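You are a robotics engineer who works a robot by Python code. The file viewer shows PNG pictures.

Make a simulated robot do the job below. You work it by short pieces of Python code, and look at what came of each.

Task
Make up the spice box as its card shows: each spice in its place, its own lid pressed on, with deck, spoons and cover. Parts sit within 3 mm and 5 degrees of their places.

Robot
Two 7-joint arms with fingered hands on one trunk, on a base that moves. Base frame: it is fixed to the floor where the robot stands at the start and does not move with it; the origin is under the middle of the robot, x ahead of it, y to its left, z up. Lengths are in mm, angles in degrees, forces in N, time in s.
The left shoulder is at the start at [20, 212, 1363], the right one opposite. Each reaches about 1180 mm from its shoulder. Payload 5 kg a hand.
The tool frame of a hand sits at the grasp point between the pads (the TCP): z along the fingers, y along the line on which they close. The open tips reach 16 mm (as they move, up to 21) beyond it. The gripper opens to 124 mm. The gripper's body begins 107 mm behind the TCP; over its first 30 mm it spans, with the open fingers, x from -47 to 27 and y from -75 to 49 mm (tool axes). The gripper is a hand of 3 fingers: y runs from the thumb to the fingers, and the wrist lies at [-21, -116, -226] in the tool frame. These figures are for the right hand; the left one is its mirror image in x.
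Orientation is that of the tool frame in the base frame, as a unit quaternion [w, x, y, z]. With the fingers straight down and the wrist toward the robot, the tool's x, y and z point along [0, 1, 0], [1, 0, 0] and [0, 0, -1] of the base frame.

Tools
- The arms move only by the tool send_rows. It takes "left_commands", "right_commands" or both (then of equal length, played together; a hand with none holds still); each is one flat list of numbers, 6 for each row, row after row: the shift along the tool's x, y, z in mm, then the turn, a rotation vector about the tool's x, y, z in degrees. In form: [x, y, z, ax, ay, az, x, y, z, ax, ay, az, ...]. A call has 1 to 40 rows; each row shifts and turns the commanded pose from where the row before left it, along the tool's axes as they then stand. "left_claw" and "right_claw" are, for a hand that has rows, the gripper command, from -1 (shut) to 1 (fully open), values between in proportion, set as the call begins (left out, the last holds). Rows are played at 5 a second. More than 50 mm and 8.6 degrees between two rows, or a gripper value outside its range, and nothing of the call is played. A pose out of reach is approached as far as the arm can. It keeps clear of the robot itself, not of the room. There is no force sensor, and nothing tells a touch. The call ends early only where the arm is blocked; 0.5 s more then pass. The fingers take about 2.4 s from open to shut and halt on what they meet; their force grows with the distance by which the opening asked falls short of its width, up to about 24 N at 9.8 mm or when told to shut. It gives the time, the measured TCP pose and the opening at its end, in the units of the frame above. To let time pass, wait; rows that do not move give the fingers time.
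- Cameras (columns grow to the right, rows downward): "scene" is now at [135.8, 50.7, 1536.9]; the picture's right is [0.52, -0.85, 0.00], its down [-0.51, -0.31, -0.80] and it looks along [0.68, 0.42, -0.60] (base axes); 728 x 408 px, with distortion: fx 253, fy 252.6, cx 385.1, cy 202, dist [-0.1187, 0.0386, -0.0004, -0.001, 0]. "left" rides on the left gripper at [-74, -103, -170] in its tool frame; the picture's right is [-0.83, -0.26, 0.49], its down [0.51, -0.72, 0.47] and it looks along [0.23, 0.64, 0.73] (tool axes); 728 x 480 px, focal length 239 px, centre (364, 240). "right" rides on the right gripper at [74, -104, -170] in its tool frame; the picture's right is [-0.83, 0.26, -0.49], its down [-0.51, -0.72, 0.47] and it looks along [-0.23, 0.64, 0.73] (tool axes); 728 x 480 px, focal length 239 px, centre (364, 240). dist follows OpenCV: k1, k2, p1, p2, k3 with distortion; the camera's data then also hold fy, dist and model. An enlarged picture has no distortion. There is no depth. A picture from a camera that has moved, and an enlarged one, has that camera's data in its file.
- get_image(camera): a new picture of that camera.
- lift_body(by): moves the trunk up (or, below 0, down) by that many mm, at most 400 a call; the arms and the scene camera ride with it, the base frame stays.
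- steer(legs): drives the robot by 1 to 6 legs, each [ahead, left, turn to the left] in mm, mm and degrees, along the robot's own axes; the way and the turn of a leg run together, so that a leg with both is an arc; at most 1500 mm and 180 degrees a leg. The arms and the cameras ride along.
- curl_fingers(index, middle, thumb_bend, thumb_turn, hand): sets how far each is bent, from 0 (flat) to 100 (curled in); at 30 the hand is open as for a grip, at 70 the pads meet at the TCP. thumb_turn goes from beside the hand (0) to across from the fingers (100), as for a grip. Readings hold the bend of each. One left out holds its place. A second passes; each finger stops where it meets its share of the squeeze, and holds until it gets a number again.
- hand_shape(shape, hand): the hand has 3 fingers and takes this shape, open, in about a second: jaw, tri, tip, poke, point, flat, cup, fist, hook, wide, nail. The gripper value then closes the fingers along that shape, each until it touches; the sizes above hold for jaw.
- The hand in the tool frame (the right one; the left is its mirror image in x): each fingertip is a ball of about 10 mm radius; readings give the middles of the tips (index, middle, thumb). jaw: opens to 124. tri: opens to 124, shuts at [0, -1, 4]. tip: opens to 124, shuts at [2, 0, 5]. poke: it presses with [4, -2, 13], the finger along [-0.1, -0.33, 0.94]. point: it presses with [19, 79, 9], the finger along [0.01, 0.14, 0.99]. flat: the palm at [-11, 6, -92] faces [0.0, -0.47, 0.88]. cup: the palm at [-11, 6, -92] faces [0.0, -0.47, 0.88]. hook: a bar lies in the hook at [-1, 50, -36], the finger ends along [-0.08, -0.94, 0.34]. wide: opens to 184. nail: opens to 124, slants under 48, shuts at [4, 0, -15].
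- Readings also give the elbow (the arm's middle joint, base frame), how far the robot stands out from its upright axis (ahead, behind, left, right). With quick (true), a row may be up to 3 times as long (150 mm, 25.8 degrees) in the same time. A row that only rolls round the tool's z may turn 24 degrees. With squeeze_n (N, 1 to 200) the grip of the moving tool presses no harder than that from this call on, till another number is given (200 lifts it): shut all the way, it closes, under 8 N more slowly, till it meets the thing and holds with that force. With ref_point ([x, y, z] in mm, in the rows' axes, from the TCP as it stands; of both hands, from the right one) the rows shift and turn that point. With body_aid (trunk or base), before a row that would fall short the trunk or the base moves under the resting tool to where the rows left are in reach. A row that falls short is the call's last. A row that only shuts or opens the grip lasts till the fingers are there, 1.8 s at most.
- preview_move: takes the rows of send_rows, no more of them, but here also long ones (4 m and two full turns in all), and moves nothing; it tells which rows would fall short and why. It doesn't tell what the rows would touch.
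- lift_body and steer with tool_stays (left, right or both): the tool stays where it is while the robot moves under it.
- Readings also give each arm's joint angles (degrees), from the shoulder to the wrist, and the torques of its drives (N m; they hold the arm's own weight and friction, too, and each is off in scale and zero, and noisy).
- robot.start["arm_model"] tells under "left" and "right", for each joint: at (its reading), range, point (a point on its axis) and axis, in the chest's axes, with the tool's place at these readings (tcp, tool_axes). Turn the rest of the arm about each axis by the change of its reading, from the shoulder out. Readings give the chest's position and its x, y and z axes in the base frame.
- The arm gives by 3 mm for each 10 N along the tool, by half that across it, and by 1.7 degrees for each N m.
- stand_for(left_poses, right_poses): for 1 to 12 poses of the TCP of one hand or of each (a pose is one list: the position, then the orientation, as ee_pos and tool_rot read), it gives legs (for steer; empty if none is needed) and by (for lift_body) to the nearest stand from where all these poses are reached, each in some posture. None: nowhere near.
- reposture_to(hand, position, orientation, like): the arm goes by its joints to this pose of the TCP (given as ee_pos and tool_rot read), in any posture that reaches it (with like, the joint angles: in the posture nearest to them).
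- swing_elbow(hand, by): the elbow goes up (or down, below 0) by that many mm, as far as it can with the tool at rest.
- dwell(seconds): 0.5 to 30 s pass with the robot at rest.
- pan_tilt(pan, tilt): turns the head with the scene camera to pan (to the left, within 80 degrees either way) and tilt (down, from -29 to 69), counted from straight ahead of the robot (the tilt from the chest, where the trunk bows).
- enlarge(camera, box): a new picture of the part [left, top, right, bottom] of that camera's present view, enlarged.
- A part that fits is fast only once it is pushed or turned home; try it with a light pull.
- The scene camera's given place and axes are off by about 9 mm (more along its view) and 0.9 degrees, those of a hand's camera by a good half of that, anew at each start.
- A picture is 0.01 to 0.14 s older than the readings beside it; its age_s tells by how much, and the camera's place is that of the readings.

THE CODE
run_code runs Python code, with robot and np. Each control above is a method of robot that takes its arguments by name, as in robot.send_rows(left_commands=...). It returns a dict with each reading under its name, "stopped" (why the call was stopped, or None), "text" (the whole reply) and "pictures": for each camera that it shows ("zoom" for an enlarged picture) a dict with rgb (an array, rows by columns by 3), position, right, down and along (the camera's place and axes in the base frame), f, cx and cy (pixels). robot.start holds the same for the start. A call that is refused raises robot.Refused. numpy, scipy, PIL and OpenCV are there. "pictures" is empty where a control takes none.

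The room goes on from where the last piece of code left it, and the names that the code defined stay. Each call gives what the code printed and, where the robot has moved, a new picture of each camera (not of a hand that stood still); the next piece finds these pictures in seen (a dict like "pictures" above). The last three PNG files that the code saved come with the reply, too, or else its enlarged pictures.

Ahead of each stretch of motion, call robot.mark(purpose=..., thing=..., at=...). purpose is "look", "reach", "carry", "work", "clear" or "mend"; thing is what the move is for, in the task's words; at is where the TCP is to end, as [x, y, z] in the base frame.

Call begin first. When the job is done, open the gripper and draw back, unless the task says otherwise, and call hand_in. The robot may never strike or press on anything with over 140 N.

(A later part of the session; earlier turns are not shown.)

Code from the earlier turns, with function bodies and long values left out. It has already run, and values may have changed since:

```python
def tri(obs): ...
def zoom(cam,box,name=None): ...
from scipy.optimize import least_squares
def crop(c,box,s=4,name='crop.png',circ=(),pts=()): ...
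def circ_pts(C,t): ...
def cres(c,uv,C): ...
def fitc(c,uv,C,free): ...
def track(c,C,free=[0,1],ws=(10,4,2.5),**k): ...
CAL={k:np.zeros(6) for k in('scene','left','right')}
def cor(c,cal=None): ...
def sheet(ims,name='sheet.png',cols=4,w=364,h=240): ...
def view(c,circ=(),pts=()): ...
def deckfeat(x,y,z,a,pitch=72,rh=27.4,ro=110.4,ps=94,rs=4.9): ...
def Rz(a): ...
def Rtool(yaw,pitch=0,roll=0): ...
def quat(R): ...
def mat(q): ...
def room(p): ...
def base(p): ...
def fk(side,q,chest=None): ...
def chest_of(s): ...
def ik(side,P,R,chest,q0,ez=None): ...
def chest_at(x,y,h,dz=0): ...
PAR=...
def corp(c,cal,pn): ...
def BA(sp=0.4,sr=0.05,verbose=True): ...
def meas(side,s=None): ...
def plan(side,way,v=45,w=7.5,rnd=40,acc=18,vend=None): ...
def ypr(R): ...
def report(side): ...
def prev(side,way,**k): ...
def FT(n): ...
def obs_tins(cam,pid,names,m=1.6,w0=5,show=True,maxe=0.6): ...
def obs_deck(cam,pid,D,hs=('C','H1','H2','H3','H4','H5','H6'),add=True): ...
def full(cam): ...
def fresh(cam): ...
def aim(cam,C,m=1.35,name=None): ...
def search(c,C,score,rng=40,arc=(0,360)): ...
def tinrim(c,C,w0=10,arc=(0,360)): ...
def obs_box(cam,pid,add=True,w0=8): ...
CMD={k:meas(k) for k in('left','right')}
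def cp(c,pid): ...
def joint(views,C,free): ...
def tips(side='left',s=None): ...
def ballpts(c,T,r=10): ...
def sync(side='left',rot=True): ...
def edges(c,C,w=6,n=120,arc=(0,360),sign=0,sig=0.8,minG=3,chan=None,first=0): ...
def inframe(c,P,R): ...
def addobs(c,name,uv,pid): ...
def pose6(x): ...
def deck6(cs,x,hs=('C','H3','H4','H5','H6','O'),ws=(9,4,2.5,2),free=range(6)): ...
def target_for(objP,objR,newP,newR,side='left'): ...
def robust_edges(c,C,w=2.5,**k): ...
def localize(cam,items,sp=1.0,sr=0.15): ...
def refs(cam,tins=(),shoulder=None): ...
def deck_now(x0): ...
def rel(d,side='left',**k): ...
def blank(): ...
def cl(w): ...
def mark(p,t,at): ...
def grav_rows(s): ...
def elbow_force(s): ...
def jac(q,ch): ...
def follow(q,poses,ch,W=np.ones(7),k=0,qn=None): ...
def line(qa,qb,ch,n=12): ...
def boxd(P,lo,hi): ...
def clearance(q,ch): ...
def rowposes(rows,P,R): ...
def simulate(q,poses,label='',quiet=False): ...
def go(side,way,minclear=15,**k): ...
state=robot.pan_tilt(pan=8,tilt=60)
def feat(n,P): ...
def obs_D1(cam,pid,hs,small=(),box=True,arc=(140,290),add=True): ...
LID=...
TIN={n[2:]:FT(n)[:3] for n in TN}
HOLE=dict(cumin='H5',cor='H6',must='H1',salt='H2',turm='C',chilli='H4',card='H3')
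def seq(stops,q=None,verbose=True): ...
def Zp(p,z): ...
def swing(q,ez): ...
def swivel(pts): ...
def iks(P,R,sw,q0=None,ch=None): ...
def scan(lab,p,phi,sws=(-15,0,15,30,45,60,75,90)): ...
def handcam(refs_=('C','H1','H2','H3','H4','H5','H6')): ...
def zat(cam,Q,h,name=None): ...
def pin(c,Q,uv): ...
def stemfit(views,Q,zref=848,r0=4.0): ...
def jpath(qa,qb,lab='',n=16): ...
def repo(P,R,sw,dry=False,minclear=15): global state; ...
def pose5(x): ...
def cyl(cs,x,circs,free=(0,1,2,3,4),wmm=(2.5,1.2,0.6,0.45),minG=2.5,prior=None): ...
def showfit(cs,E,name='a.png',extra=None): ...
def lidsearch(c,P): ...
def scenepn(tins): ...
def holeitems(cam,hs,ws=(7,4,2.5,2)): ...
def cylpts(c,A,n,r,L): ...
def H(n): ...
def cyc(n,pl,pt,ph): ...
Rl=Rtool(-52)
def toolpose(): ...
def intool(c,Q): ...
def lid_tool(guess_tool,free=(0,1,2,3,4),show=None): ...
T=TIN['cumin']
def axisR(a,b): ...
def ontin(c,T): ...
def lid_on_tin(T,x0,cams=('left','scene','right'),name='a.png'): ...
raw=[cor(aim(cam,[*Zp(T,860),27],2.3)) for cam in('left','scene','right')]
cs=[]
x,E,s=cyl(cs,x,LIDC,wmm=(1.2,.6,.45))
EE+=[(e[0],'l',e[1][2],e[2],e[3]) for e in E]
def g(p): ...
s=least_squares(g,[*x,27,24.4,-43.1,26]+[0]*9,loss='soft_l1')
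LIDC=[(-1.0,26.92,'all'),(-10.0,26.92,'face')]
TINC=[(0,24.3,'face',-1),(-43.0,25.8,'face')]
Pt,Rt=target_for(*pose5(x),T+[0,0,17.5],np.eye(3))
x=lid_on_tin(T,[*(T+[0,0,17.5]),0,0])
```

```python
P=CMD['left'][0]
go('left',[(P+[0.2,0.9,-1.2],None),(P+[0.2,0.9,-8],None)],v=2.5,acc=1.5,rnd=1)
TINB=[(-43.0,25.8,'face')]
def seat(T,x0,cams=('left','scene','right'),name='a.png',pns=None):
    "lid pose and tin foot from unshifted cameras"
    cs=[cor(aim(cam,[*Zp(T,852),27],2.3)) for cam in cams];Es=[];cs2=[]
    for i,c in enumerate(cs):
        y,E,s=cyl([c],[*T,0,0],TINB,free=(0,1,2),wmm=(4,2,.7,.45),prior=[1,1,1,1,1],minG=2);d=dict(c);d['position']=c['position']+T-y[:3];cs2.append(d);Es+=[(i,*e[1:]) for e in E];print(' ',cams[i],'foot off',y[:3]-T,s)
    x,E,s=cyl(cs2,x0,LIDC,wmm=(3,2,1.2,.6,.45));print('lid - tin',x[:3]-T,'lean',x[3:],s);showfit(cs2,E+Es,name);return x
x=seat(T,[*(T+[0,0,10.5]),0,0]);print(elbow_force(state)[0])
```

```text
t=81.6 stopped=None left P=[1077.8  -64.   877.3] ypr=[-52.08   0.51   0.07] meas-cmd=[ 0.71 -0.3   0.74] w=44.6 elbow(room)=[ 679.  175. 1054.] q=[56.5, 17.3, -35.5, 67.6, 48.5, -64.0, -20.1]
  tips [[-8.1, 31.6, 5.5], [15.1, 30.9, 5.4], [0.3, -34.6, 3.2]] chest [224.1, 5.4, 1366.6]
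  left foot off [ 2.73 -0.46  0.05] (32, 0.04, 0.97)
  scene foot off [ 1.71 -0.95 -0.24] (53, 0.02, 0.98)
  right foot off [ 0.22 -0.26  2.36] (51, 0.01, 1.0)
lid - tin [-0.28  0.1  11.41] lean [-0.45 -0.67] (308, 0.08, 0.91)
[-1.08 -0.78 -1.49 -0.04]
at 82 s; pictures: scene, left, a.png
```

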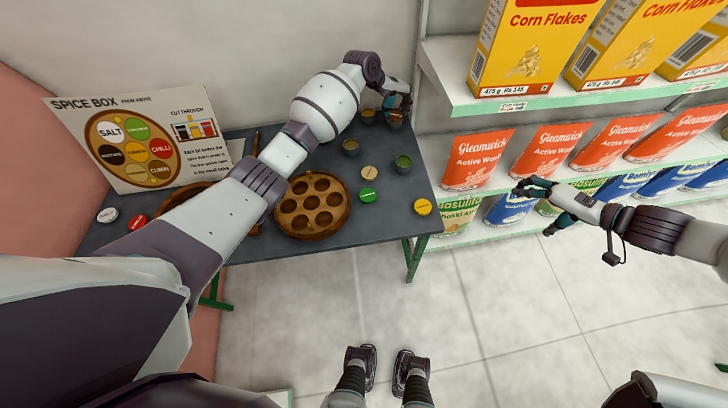

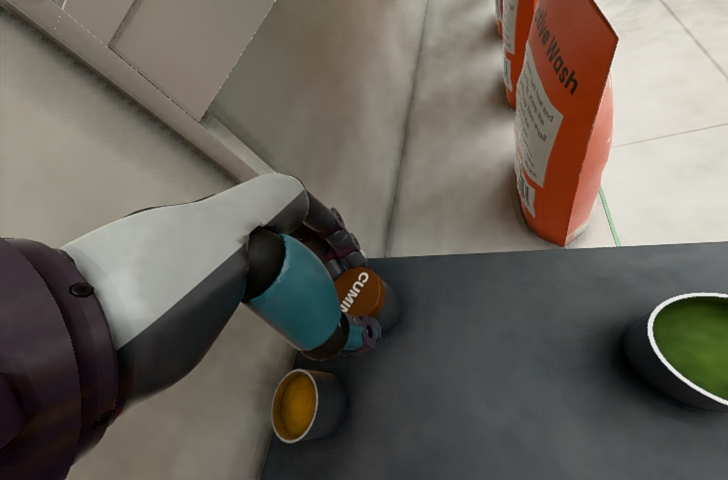

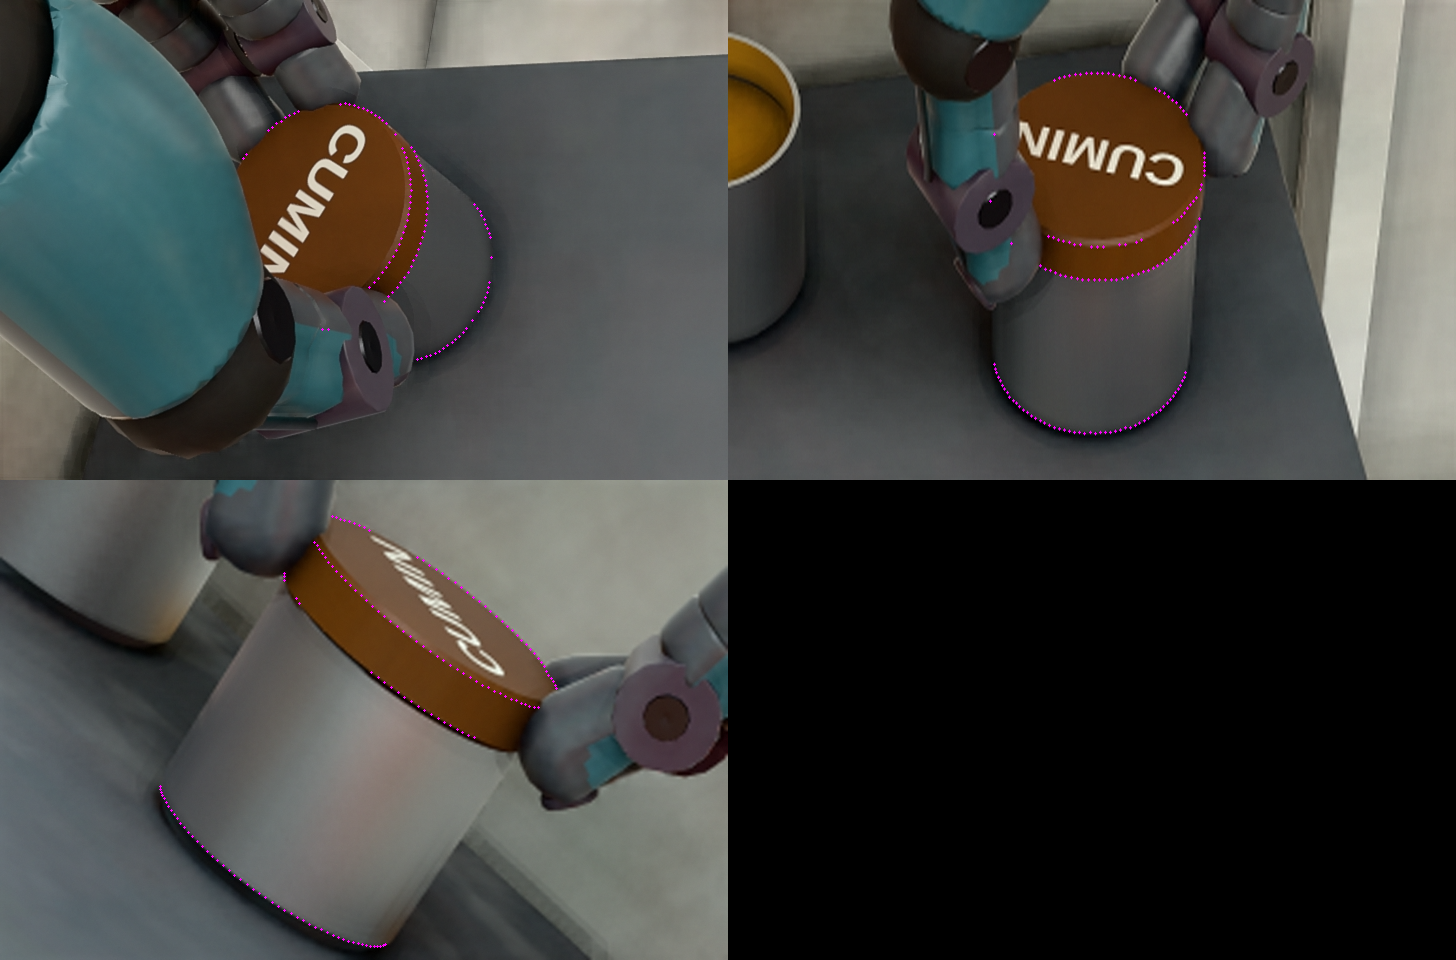

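```python
def tcpforce(s,ref):
    q=np.array(s['left_joint angles']);P,R,pts,J=jac(q,chest_of(s));d=np.array(s['left_joint torques'])-np.array(ref['left_joint torques'])
    w=1/np.array([1,1,1,1,.15,.15,.15]);return np.linalg.lstsq(J[:3].T*w[:,None],-d*w,rcond=None)[0]
ref=state
rel([0,0,-8],v=2,acc=2,hold=1);print('force on hand',tcpforce(state,ref))
x=seat(T,[*(T+[0,0,10.2]),0,0]);lid_tool([3.8,1.2,5]);
```

```text
t=82.6 stopped=None left P=[1077.2  -64.1  875.1] ypr=[-52.19   0.87   0.07] meas-cmd=[ 0.11 -0.4   6.54] w=45.1 elbow(room)=[ 674.  178. 1060.] q=[56.3, 17.2, -35.4, 67.3, 48.4, -63.5, -20.3]
  tips [[-8.1, 31.6, 5.5], [15.1, 31.4, 3.9], [0.9, -35.1, 2.9]] chest [222.6, 6.0, 1365.3]
  TORQUE residual [-10.93   0.66  -5.51  -5.42]
force on hand [ 1.6  -0.06 10.84]
  left foot off [ 1.85 -0.05  0.41] (41, 0.04, 0.98)
  scene foot off [ 1.55 -1.06 -0.27] (53, 0.04, 1.0)
  right foot off [ 0.14 -2.08  0.06] (38, 0.03, 1.0)
lid - tin [ 0.01  0.01 10.32] lean [-0.59 -0.54] (344, 0.07, 0.94)
lid [1080.69  -61.46  873.02   -0.15    0.1 ] (91, 0.03, 0.97) in tool [ 3.93 -0.38  3.41]
at 83 s; pictures: scene, a.png
```

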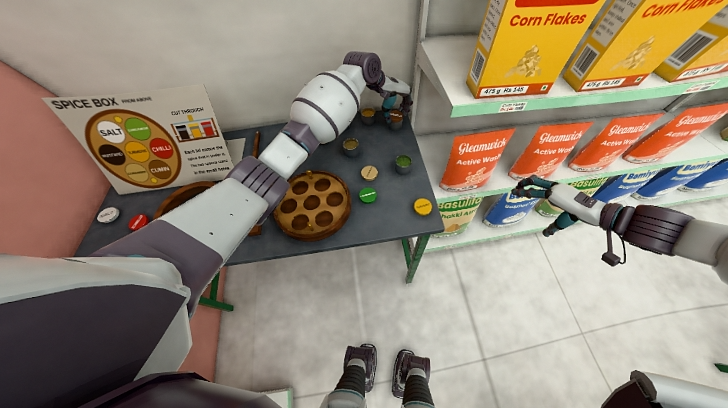

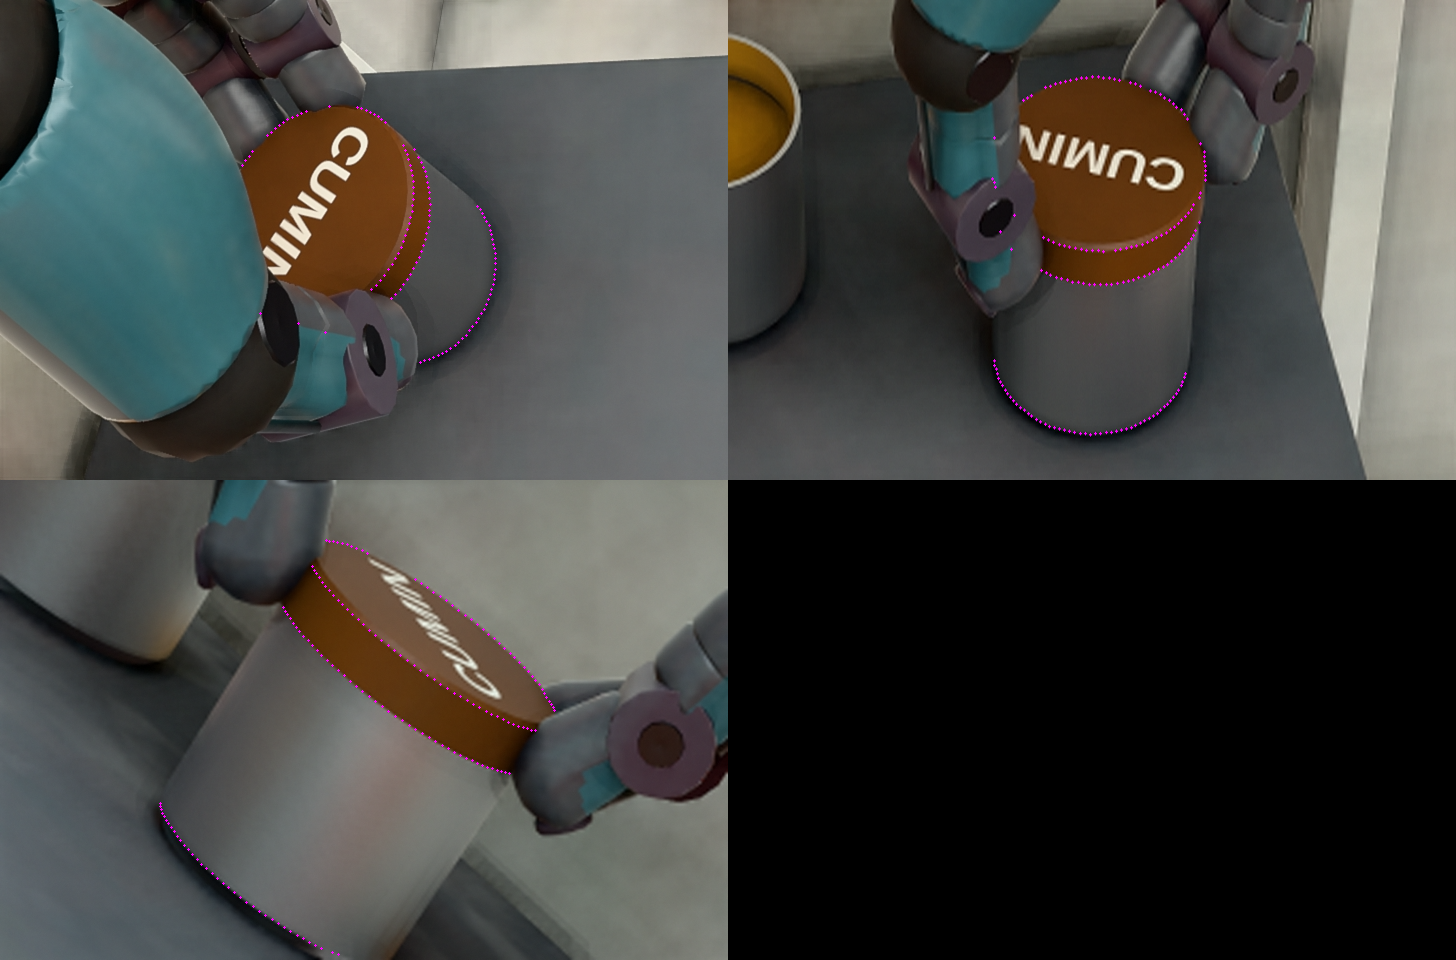

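```python
rel([0,0,-5],v=2.5,acc=2.5,hold=1);print('force on hand',tcpforce(state,ref));x,t,_=lid_tool([3.8,0,3])
go('left',[(Zp(CMD['left'][0],meas('left')[0][2]+7),None)],v=5,acc=3,hold=1)
x,t,_=lid_tool(t)
cs=[cor(aim(cam,[*Zp(T,855),27],2.5)) for cam in('scene','right')]
sheet([view(c,circ=[[T[0],T[1],T[2]-43,25.8]]) for c in cs],'a.png',cols=2,w=728,h=480)
```

```text
t=83.3 stopped=None left P=[1079.2  -65.2  874.6] ypr=[-52.19   0.91   0.17] meas-cmd=[ 2.11 -1.5  11.04] w=45.4 elbow(room)=[ 676.  175. 1057.] q=[56.3, 17.1, -35.4, 67.0, 48.4, -63.2, -20.5]
  tips [[-7.8, 30.7, 4.4], [15.0, 30.1, 3.7], [0.9, -35.1, 2.9]] chest [221.0, 4.7, 1366.8]
  TORQUE residual [-17.26   0.71  -6.54  -8.15]
force on hand [-0.19  0.35 18.64]
lid [1081.55  -62.03  872.59   -0.38    0.26] (99, 0.04, 0.95) in tool [ 4.14 -0.11  2.96]
t=85.2 stopped=None left P=[1077.7  -63.6  881.1] ypr=[-52.08   0.62   0.03] meas-cmd=[ 0.61  0.1  -0.5 ] w=45.1 elbow(room)=[ 677.  178. 1055.] q=[56.4, 17.4, -35.3, 68.1, 48.4, -64.3, -19.9]
  tips [[-8.6, 29.9, 4.8], [15.4, 30.5, 5.1], [0.9, -35.1, 2.9]] chest [225.1, 4.2, 1365.1]
lid [1082.23  -61.52  876.02    0.23    0.89] (98, 0.04, 0.92) in tool [3.53 0.48 4.41]
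at 85 s; pictures: scene, left, a.png
```

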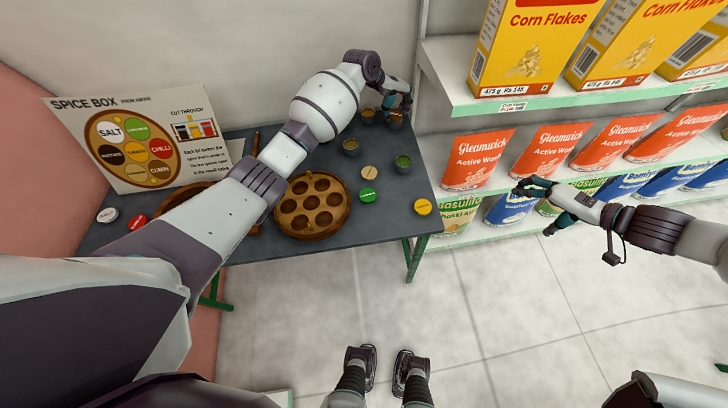

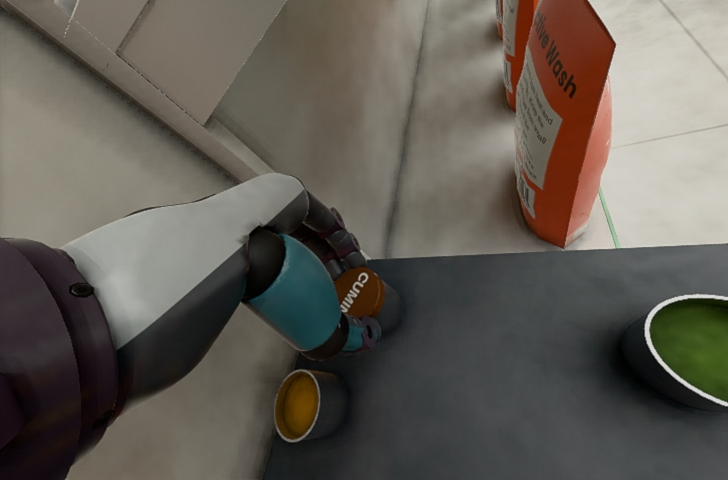

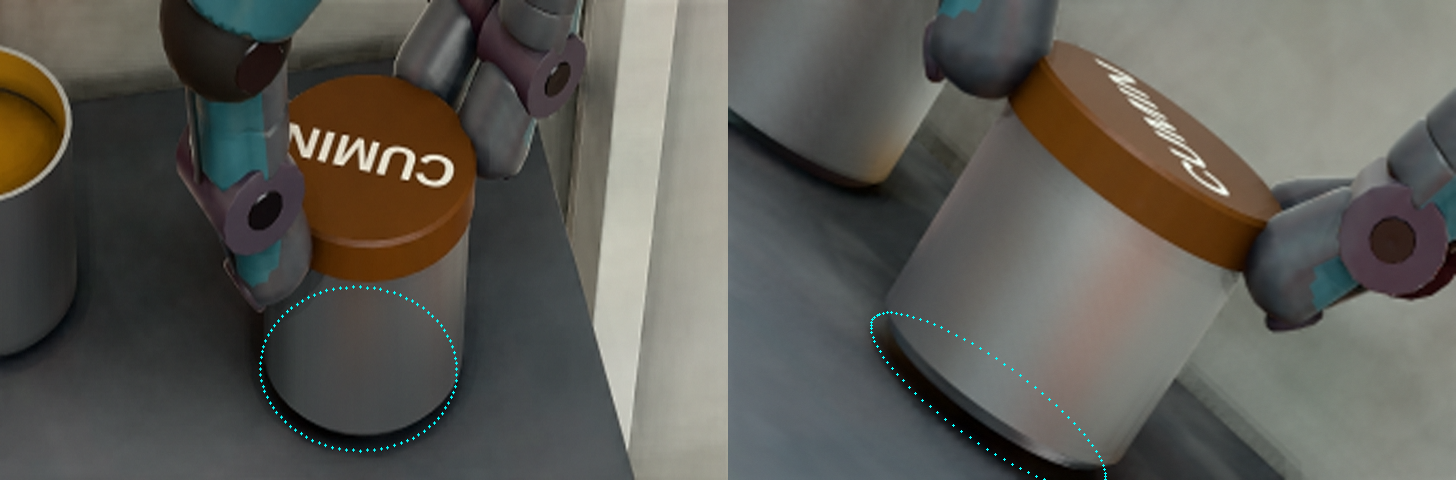

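```python
ASM=LIDC+[(-53.0,25.85,'face')]
def asm_tool():
    P,R=toolpose();Q=P+R@np.array([3.6,0.5,4.5])
    c=cor(aim('left',[*(Q-[0,0,20]),27],2.1));x,E,s=cyl([c],[*Q,0,0],LIDC,wmm=(4,2.5,1.2,.6,.45));x,E,s=cyl([c],x,ASM,wmm=(2.5,1.2,.6,.45))
    t=intool(c,x[:3]);Rt=meas('left')[1].T@pose5(x)[1];print('asm',x,s,'in tool',t);return t,Rt[:,2],showfit([c],E,None)[0]
def hand_for(t,n,top,phi):
    "tool pose that holds the part (top centre t, axis n in the tool frame) upright with its top centre at top"
    R=Rtool(phi+8);a=R@n;R=axisR(a[0]/a[2],a[1]/a[2]).T@R;return np.array(top)-R@t,R
def cmdoff():
    P,R=toolpose();return CMD['left'][0]-P
t,n,i0=asm_tool()
Hh=H('cumin');Pt,Rt=hand_for(t,n,Zp(Hh,842.4+5+56),-90);print(Pt,ypr(Rt))
mark('carry','cumin tin',Pt-[0,0,23])
P=CMD['left'][0]
go('left',[(Zp(P,935)+[-15,8,0],None),(Zp(Pt,935)+[25,-15,0],Rt),(Pt+[0,0,14],Rt),(Pt,Rt)],v=42,acc=9,vend=4,rnd=30)
def campn(cam,hs,tins=()):
    it=holeitems(cam,hs,ws=(10,6,4,2.5,2)) if hs else []
    for n in tins:
        C=FT(n);c=aim(cam,C,1.7);Cn,uv,e=tinrim(cor(c),C,w0=6)
        if e<0.65 and len(uv)>60 and abs(Cn[3]-C[3])<0.4: it.append((c,C,uv))
    return localize(cam,it,sp=1.5)
def asm_hole(n,top,views,name='a.png'):
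    Hh=H(n);cs=[]
    for cam,hs,tn in views:
        p=campn(cam,hs,tn);cs.append(corp(aim(cam,[*Zp(Hh,top-28),27],2.2),CAL,p))
    x,E,s=cyl(cs,[*Zp(Hh,top),0,0],ASM,wmm=(4,2.5,1.2,.6,.45));Pp,Rr=pose5(x);foot=Pp+Rr@[0,0,-56]
    print('top - hole',x[:3]-Hh,'lean',x[3:],s,'foot - hole',foot-Hh)
    ims=[view(c,pts=[p for e in E if e[0]==i for p in e[2]],circ=[FT('D1_'+HOLE[n])]) for i,c in enumerate(cs)];sheet(ims,name,cols=2,w=728,h=480)
    return x,foot
x,foot=asm_hole('cumin',903.4,[('left',('H6','H1'),()),('scene',('H4','H3'),('T_card','T_cor')),('right',('H4','H3'),('T_card',))])
```

```text
asm [1081.68  -61.26  876.92    0.49    0.67] (135, 0.03, 0.95) in tool [ 3.26 -0.05  3.51]
[678.4  165.44 906.86] [-82.     0.39   0.82]
t=90.0 stopped=None left P=[678.  163.7 906.2] ypr=[-82.21   0.3    1.01] meas-cmd=[-0.4  -1.74 -0.66] w=45.0 elbow(room)=[ 459.  546. 1111.] q=[9.3, 59.6, -16.8, 128.3, 75.0, -63.4, -35.6]
  tips [[-8.6, 29.9, 4.8], [15.4, 30.5, 5.1], [0.9, -35.1, 2.9]] chest [225.0, 4.2, 1365.2]
left deck seen at [ 0.73 -0.89  1.09 -0.06] (138, 0.1, 0.98) [77, 58]
scene deck seen at [ 10.62   2.45 -12.03  -2.93] (46, 0.26, 0.65) []
right deck seen at [1.1  3.44 0.28 0.  ] (125, 0.09, 0.98) [44, 80]
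top - hole [-0.21  0.66 59.68] lean [0.12 0.1 ] (433, 0.07, 0.85) foot - hole [-0.33  0.56  3.68]
at 90 s; pictures: scene, left, a.png
```

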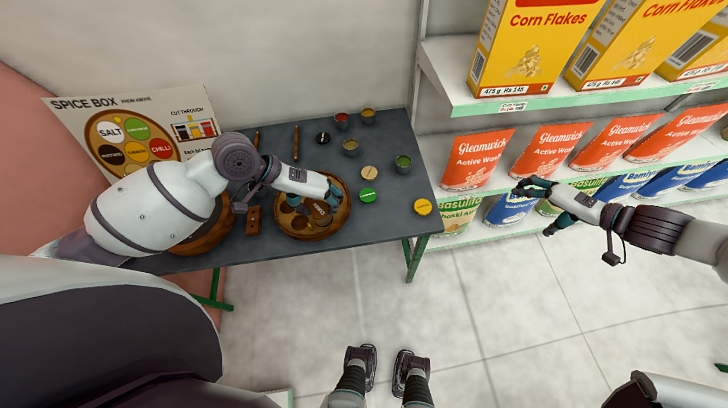

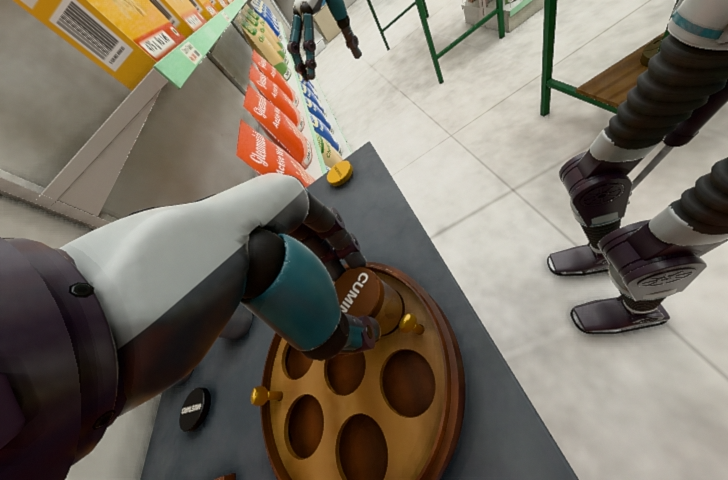

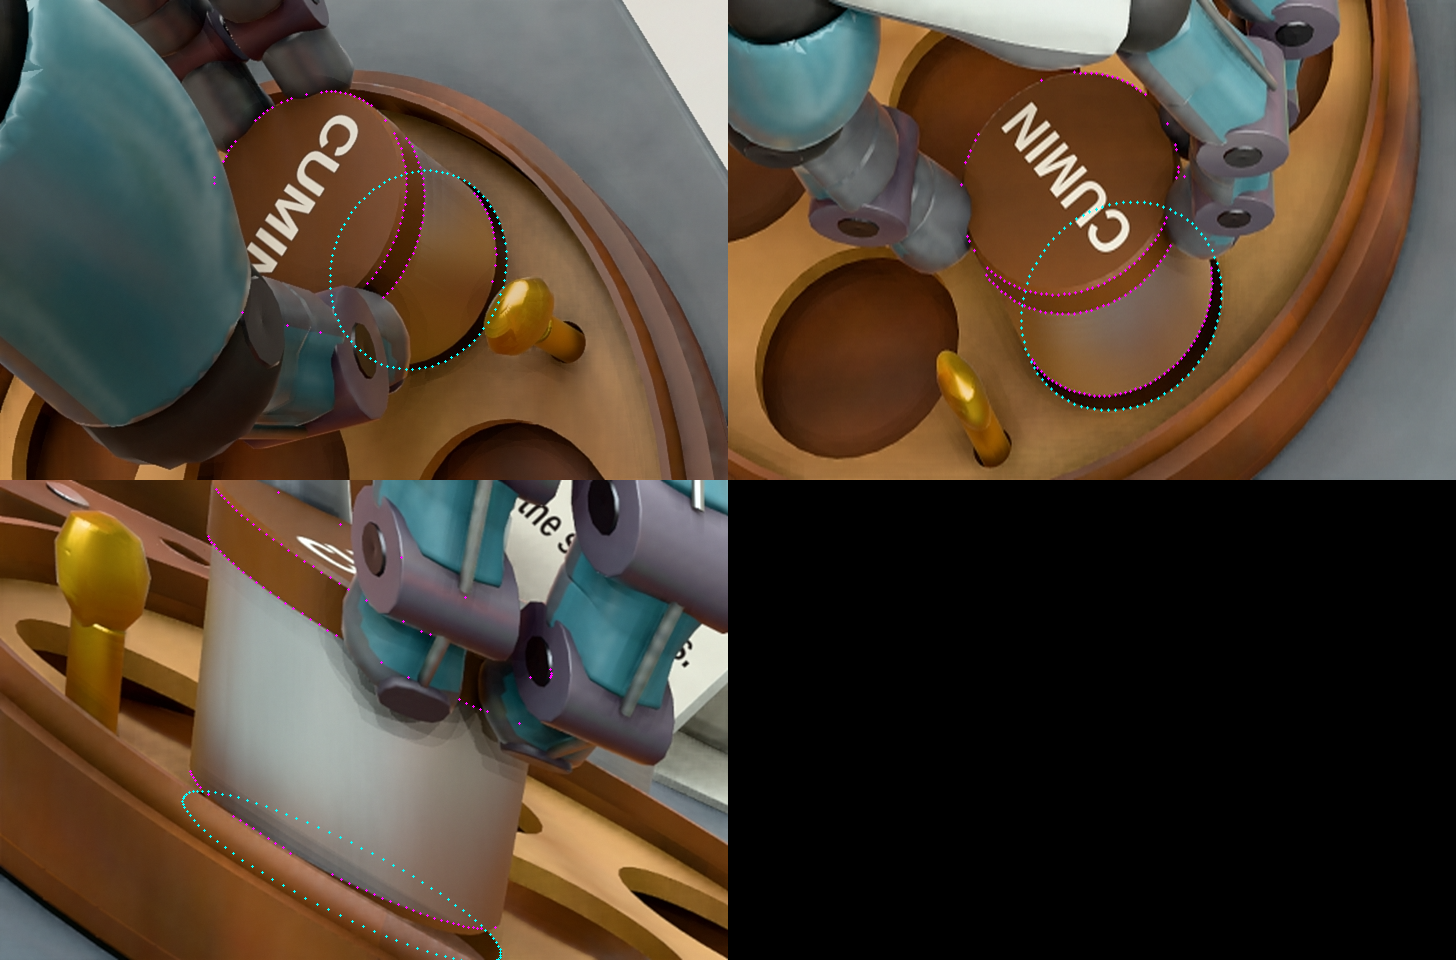

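```python
def insert(n,foot,bias=(0.2,-0.4),g=0.7):
    global ref
    d=(H(n)[:2]+bias-foot[:2])*g;P=CMD['left'][0];ref=state;dz=foot[2]-(PAR['D1z']-17.5)
    mark('work',n+' tin',P+[*d,-dz])
    go('left',[(P+[*d,-1.5],None),(P+[*d,-dz-0.3],None)],v=5,acc=1.6,vend=2,rnd=1);print('force',tcpforce(state,ref))
insert('cumin',foot)
x,foot=asm_hole('cumin',881,[('left',('H6','H1'),()),('scene',('H6',),('T_card','T_cor')),('right',('H4','H3'),('T_card',))])
```

```text
t=91.9 stopped=None left P=[679.2 163.9 886. ] ypr=[-82.21   0.3    1.01] meas-cmd=[ 0.43 -0.87  0.62] w=45.0 elbow(room)=[ 457.  543. 1101.] q=[9.0, 58.5, -18.1, 126.6, 73.8, -62.3, -37.1]
  tips [[-8.6, 29.9, 4.8], [15.4, 30.5, 5.1], [0.9, -35.1, 2.9]] chest [225.0, 4.2, 1365.2]
force [-0.79  1.26  2.1 ]
left deck seen at [ 1.71 -0.39 -0.05  0.23] (132, 0.1, 0.98) [79, 52]
scene deck seen at [-0.91 -3.95  0.82 -2.81] (60, 0.07, 0.93) [57]
right deck seen at [2.19 4.09 0.07 0.  ] (125, 0.13, 0.99) [44, 80]
top - hole [ 0.8   0.16 39.07] lean [ 0.   -0.13] (306, 0.09, 0.78) foot - hole [  0.8    0.29 -16.93]
at 92 s; pictures: scene, left, a.png
```

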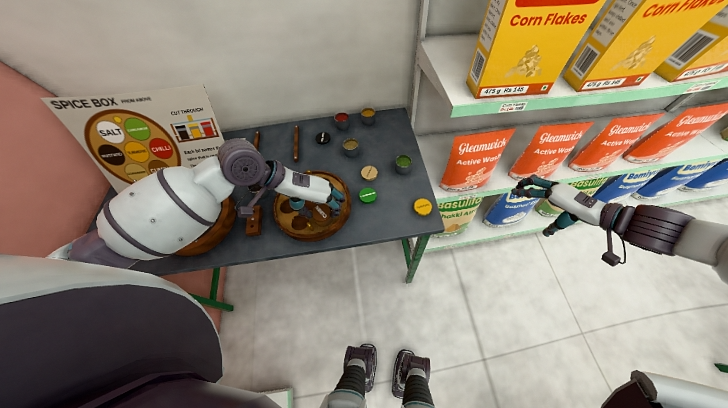

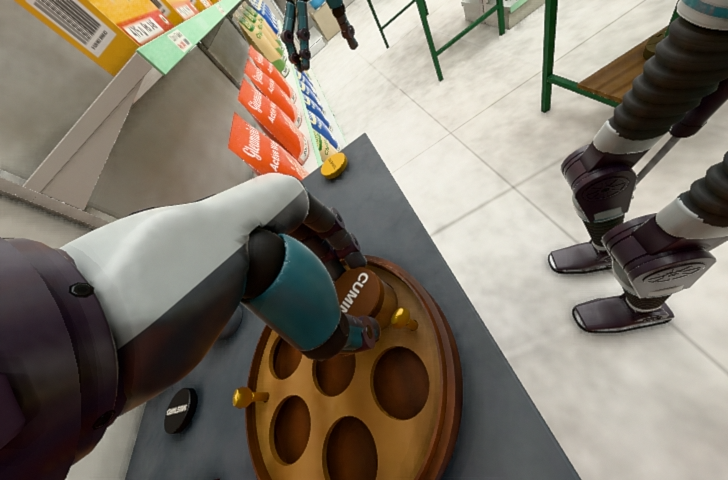

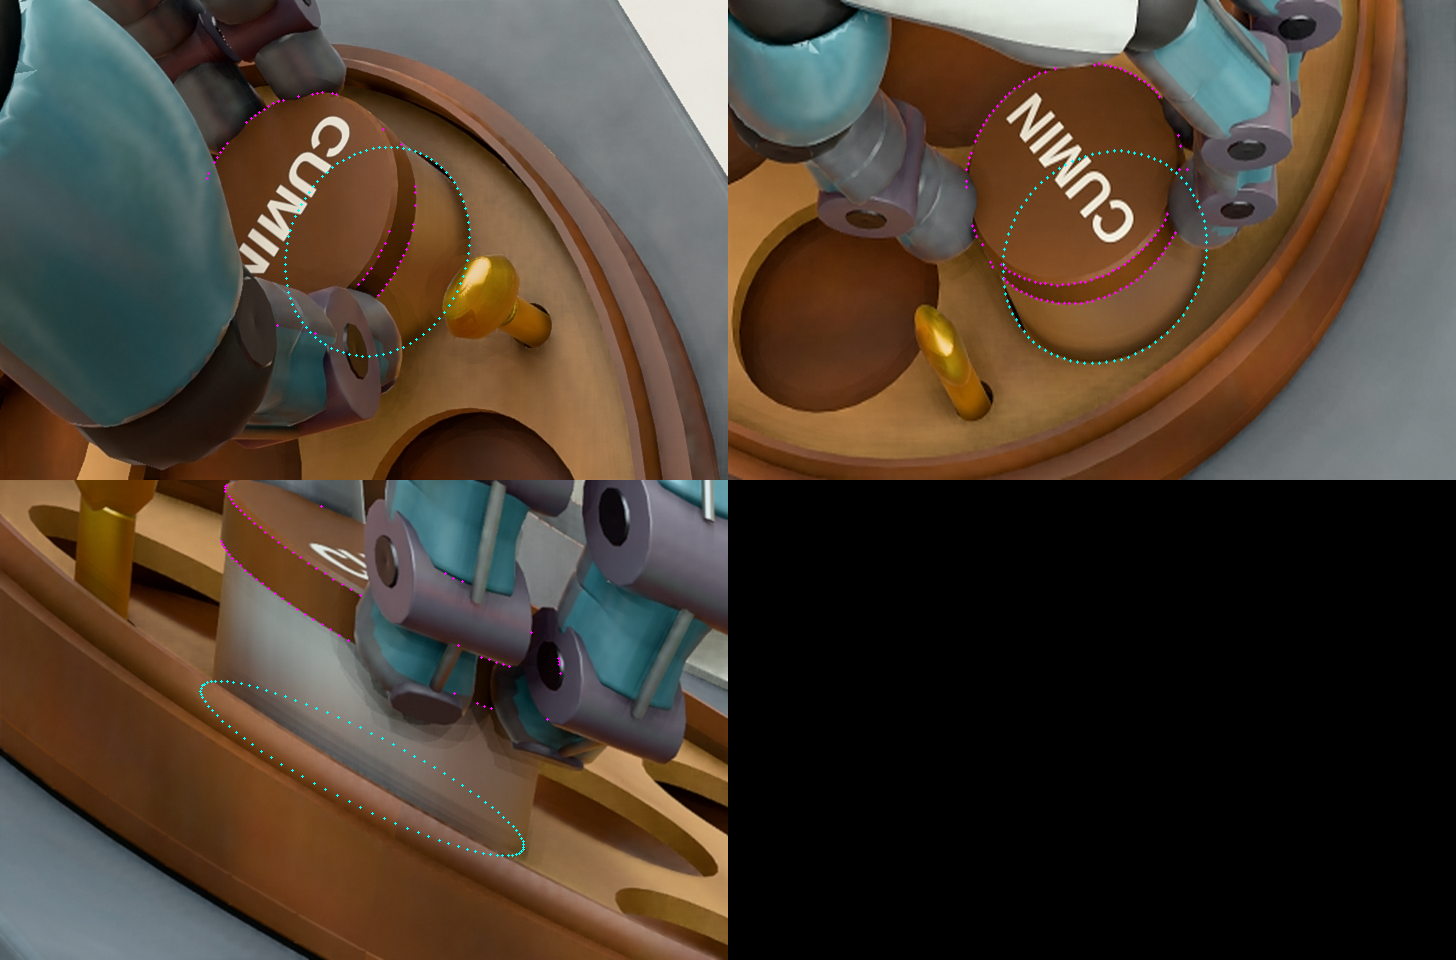

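```python
def release(n,w=60,up=32):
    mark('clear',n+' tin',CMD['left'][0]+[0,0,up])
    go('left',[(CMD['left'][0]+[0,0,-0.8],None)],claw=cl(w),hold=3,v=1,acc=1)
    go('left',[(CMD['left'][0]+[0,0,up],None)],v=18,acc=6,vend=12)
release('cumin')
def cyc2(n,pt,ph,via): return [(n+' grip',Zp(LID[n],836),None),(n+' tin',Zp(TIN[n],880),pt),(n+' up',Zp(TIN[n],945),pt),('via',via,ph),(n+' hole',Zp(H(n),908),ph),(n+' down',Zp(H(n),884),ph)]
for sw in(45,60):
    q=repo(Zp(LID['cor'],880),Rtool(-52),sw,dry=True);s_=cyc2('cor',-60,-33,np.array([745,250,945.]));s_[0]=(s_[0][0],s_[0][1],-60);seq(s_,q)
print(swivel(fk('left',seq([('lid',Zp(LID['cor'],880),-60)]),chest_of(state))[2]))
```

```text
t=93.6 stopped=None left P=[680.1 162.4 883.7] ypr=[-82.21   0.3    1.01] meas-cmd=[ 1.33 -2.37 -0.88] w=60.5 elbow(room)=[ 455.  542. 1100.] q=[8.9, 58.4, -18.2, 126.5, 73.7, -62.3, -37.2]
  tips [[-8.3, 39.6, 4.6], [15.2, 40.3, 4.4], [0.2, -41.1, 3.3]] chest [225.0, 4.2, 1365.2]
t=94.9 stopped=None left P=[679.4 161.9 915.4] ypr=[-82.21   0.3    1.01] meas-cmd=[ 0.63 -2.87 -1.18] w=60.5 elbow(room)=[ 463.  550. 1115.] q=[10.3, 60.0, -16.8, 128.9, 75.4, -63.8, -34.7]
  tips [[-8.3, 39.6, 4.6], [15.2, 40.3, 4.4], [0.2, -41.1, 3.3]] chest [225.0, 4.1, 1365.2]
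repo q [ 31  35 -29 111  45 -71  -5] near {'upper-table': 55, 'fore-table': 55, 'hand-table': 67} max tilt 1.1
  path [[681, 162, 915], [704, 154, 906], [726, 143, 898], [749, 130, 891], [771, 115, 886], [792, 98, 882], [813, 79, 879], [833, 58, 879], [853, 35, 880]]
cor grip       q [ 29  34 -30 108  44 -67  -7] elbow [531 362 984] near {'hand-table': 24, 'upper-table': 55, 'fore-table': 55} limit j4 34
cor tin        q [ 38  36 -27  96  54 -69 -16] elbow [ 588  359 1022] near {'hand-table': 39, 'upper-table': 55, 'fore-table': 55} limit j4 40
cor up         q [ 41  37 -26 100  56 -74 -13] elbow [ 607  363 1041] near {} limit j6 41
via            q [ -3  56   2 134  43 -68  21] elbow [ 401  554 1093] near {} limit j4 10
cor hole       q [-15  52   4 140  35 -65  23] elbow [ 331  559 1084] near {'upper-Lshelf': 29, 'fore-Lshelf': 29} limit j4 4
cor down       q [-16  51   2 138  33 -63  22] elbow [ 323  554 1076] near {'upper-Lshelf': 21, 'fore-Lshelf': 21} limit j4 5
repo q [ 40  45 -44 111  49 -62   4] near {'hand-table': 67, 'upper-table': 104, 'fore-table': 104} max tilt 1.1
  path [[681, 162, 915], [702, 152, 906], [723, 139, 898], [745, 125, 891], [766, 110, 886], [788, 93, 882], [809, 74, 880], [831, 55, 879], [853, 35, 880]]
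cor grip       q [ 38  43 -45 108  47 -58   3] elbow [ 581  406 1047] near {'hand-table': 24} limit j4 34
cor tin        q [ 46  45 -43  96  61 -59  -9] elbow [ 621  403 1085] near {'hand-table': 39} limit j4 40
cor up         q [ 50  46 -41 100  62 -64  -7] elbow [ 634  409 1106] near {} limit j4 44
via            q [ 12  81 -26 134  40 -49  45] elbow [ 485  605 1275] near {} limit j4 10
cor hole       q [  2  84 -28 140  23 -48  58] elbow [ 473  612 1287] near {} limit j4 4
cor down       q [  2  81 -29 138  21 -47  57] elbow [ 467  610 1263] near {} limit j4 5
lid            q [ 31  35 -29 111  45 -71  -5] elbow [545 364 994] near {'upper-table': 55, 'fore-table': 55, 'hand-table': 68} limit j4 18
45.00656550024268
at 95 s; pictures: scene, left
```

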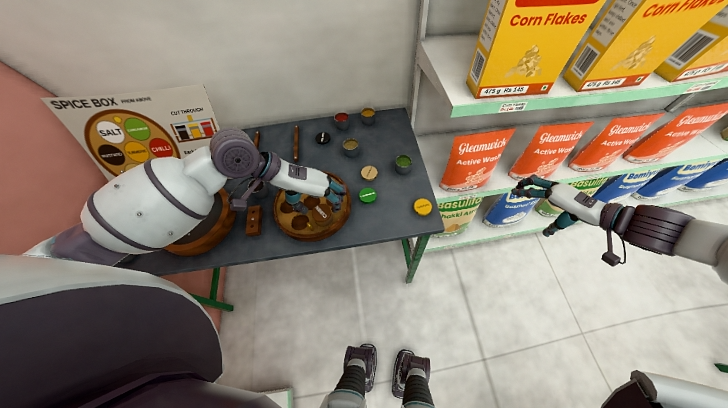

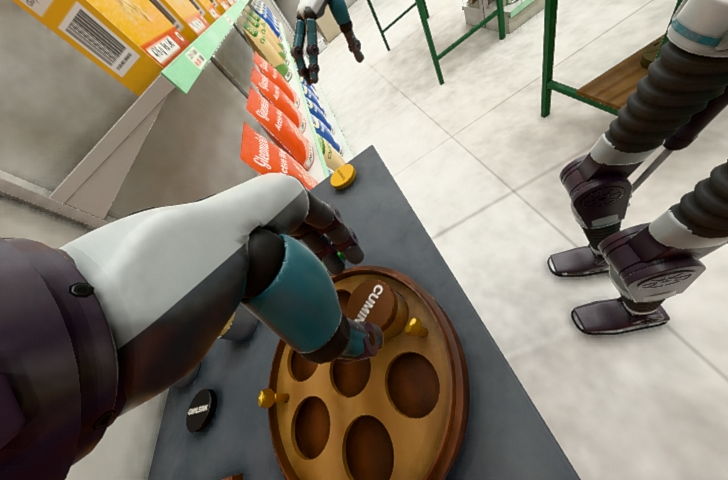

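```python
def hover_lid(n,phi,sw=None,via=None,zv=900,zh=852):
    global Rl
    Rl=Rtool(phi+8);Pl=Zp(LID[n],836.3)-Rl@[3.6,1.0,0];mark('reach',NAME[n]+' lid',Pl)
    if sw is not None:
        repo(Zp(Pl,zv),Rl,sw);go('left',[(Zp(Pl,zh),Rl)],claw=cl(68),v=25,acc=10,vend=5)
    else: go('left',via+[(Zp(Pl,zh+25),Rl),(Zp(Pl,zh),Rl)],claw=cl(68),v=48,vend=6,rnd=30)
    P,R=toolpose();return lid_tool(R.T@(LID[n]+[0,0,.4]-P),free=(0,1,2),show='z0.png')[1]
def grip_lid(n,t,g=1.0):
    d=meas('left')[1]@(np.array(t)-[3.6,1.0,4.6])
    go('left',[(CMD['left'][0]+d*[g,g,1],None)],v=8,acc=5,vend=2.5)
    go('left',[],claw=-1,hold=8,squeeze=20)
    return lid_tool([3.6,1.0,4.6],show='z1.png')
NAME=dict(cumin='cumin',cor='coriander',must='mustard',salt='salt',turm='turmeric',chilli='chilli',card='cardamom')
t=hover_lid('cor',-60,sw=51)
```

```text
repo q [ 35  39 -34 113  47 -69   0] near {'upper-table': 73, 'fore-table': 73, 'hand-table': 81} max tilt 1.1
  path [[681, 162, 915], [702, 153, 908], [723, 141, 902], [745, 128, 898], [766, 112, 895], [787, 95, 893], [808, 76, 894], [829, 56, 896], [850, 34, 900]]
t=97.0 stopped=None left P=[850.2  32.  899.3] ypr=[-51.83  -0.36   0.  ] meas-cmd=[ 0.56 -1.9  -0.7 ] w=60.5 elbow(room)=[ 569.  386. 1024.] q=[35.3, 39.1, -34.0, 112.6, 47.1, -69.9, 0.4]
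  tips [[-8.3, 39.6, 4.6], [15.2, 40.3, 4.4], [0.2, -41.1, 3.3]] chest [225.4, 4.3, 1364.6]
  torque [-0.11 -0.12  0.    0.49]
t=98.3 stopped=None left P=[847.5  34.4 850.4] ypr=[-51.93  -0.33   0.11] meas-cmd=[-2.14  0.5  -1.6 ] w=66.5 elbow(room)=[ 554.  384. 1011.] q=[32.5, 38.4, -35.2, 109.4, 45.2, -65.2, -1.7]
  tips [[-9.5, 42.8, 4.7], [16.8, 43.7, 4.8], [-0.5, -43.9, 3.4]] chest [225.5, 4.1, 1364.6]
lid [852.51  35.52 832.28   0.     0.  ] (128, 0.02, 0.98) in tool [ 5.17  2.76 18.45]
at 98 s; pictures: scene, left, z0.png
```

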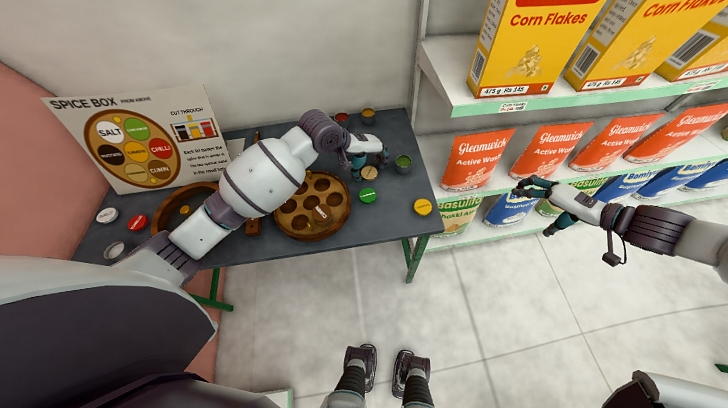

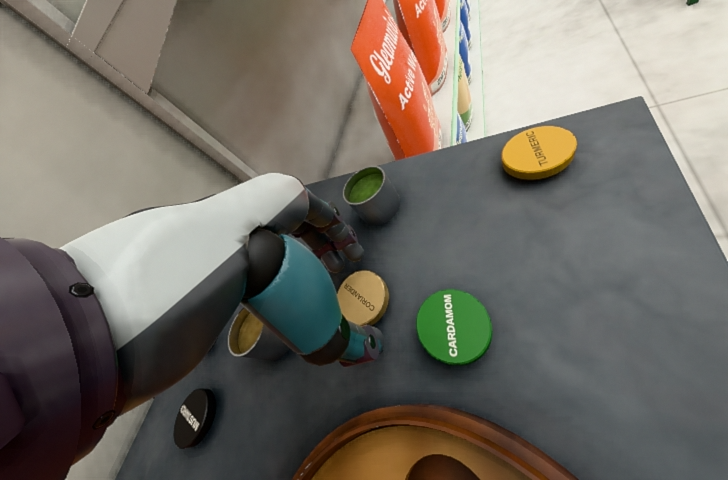

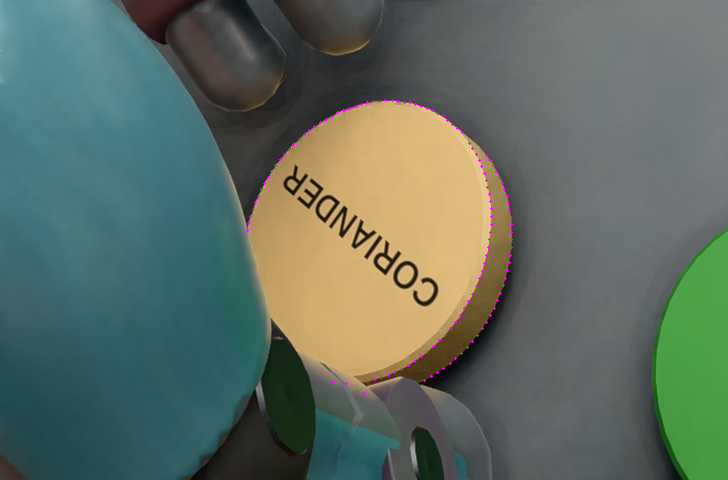

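```python
x,t,_=grip_lid('cor',t,g=0.8)
def to_tin(n,t,x,phi,via=None,lift=30):
    global T
    T=TIN[n];nn=(meas('left')[1].T@pose5(x)[1])[:,2]
    if np.hypot(x[3],x[4])<1.2: nn=np.array([0,0,-1.])
    Pt,Rt=hand_for(t+[0,0,0.6],nn,T+[0,0,20],phi);P=CMD['left'][0];mark('carry',NAME[n]+' lid',Pt-[0,0,10])
    go('left',[(P+[0,0,lift],None)]+(via or [(Zp(0.5*(P+Pt),Pt[2]+14),Rt)])+[(Pt+[0,0,14],Rt),(Pt,Rt)],v=34 if via is None else 45,acc=8,vend=3,rnd=20)
to_tin('cor',t,x,-60)
x=lid_on_tin(T,[*(T+[0,0,20]),0,0])
```

```text
t=99.4 stopped=None left P=[850.4  32.9 837.4] ypr=[-51.93  -0.22   0.07] meas-cmd=[-1.08 -0.73 -0.75] w=66.5 elbow(room)=[ 549.  384. 1008.] q=[32.2, 38.0, -35.5, 108.0, 44.9, -63.9, -2.6]
  tips [[-9.5, 42.8, 4.7], [16.8, 43.7, 4.8], [-0.5, -43.9, 3.4]] chest [225.5, 4.1, 1364.6]
t=101.8 stopped=None left P=[850.4  33.  837.5] ypr=[-51.93  -0.18   0.18] meas-cmd=[-1.08 -0.63 -0.65] w=45.7 elbow(room)=[ 549.  384. 1008.] q=[32.2, 38.0, -35.5, 108.0, 44.9, -63.9, -2.6]
  tips [[-8.9, 31.8, 5.2], [15.5, 30.7, 4.8], [0.3, -34.1, 3.7]] chest [225.5, 4.1, 1364.6]
lid [852.22  34.71 832.73  -0.13  -0.44] (97, 0.03, 0.91) in tool [2.49 0.56 5.66]
t=104.5 stopped=None left P=[949.6  95.3 890.7] ypr=[-51.93  -0.18   0.18] meas-cmd=[0.09 0.04 1.94] w=45.1 elbow(room)=[ 603.  380. 1046.] q=[41.1, 39.7, -32.3, 97.3, 56.3, -66.0, -12.7]
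  tips [[-8.9, 31.8, 5.2], [15.5, 30.7, 4.8], [0.3, -34.1, 3.7]] chest [225.6, 4.1, 1364.6]
  left tin seen off [ 0.85 -0.05  0.02] (71, 0.04, 0.87)
  scene tin seen off [-0.24 -0.26  0.  ] (102, 0.03, 0.99)
  right tin seen off [-0.68  0.11  0.34] (75, 0.03, 1.0)
lid - tin [ 0.69  0.64 20.91] lean [-0.76 -1.3 ] (351, 0.09, 0.91)
   alone left [ 0.05  0.92 21.97] [-0.16 -0.39] (92, 0.02, 0.96)
   alone scene [ 1.48  0.7  20.07] [-0.49 -0.57] (136, 0.03, 0.95)
   alone right [-2.55 -3.12 21.94] [-0.78 -1.2 ] (121, 0.03, 0.98)
at 105 s; pictures: scene, left, z1.png, a.png
```

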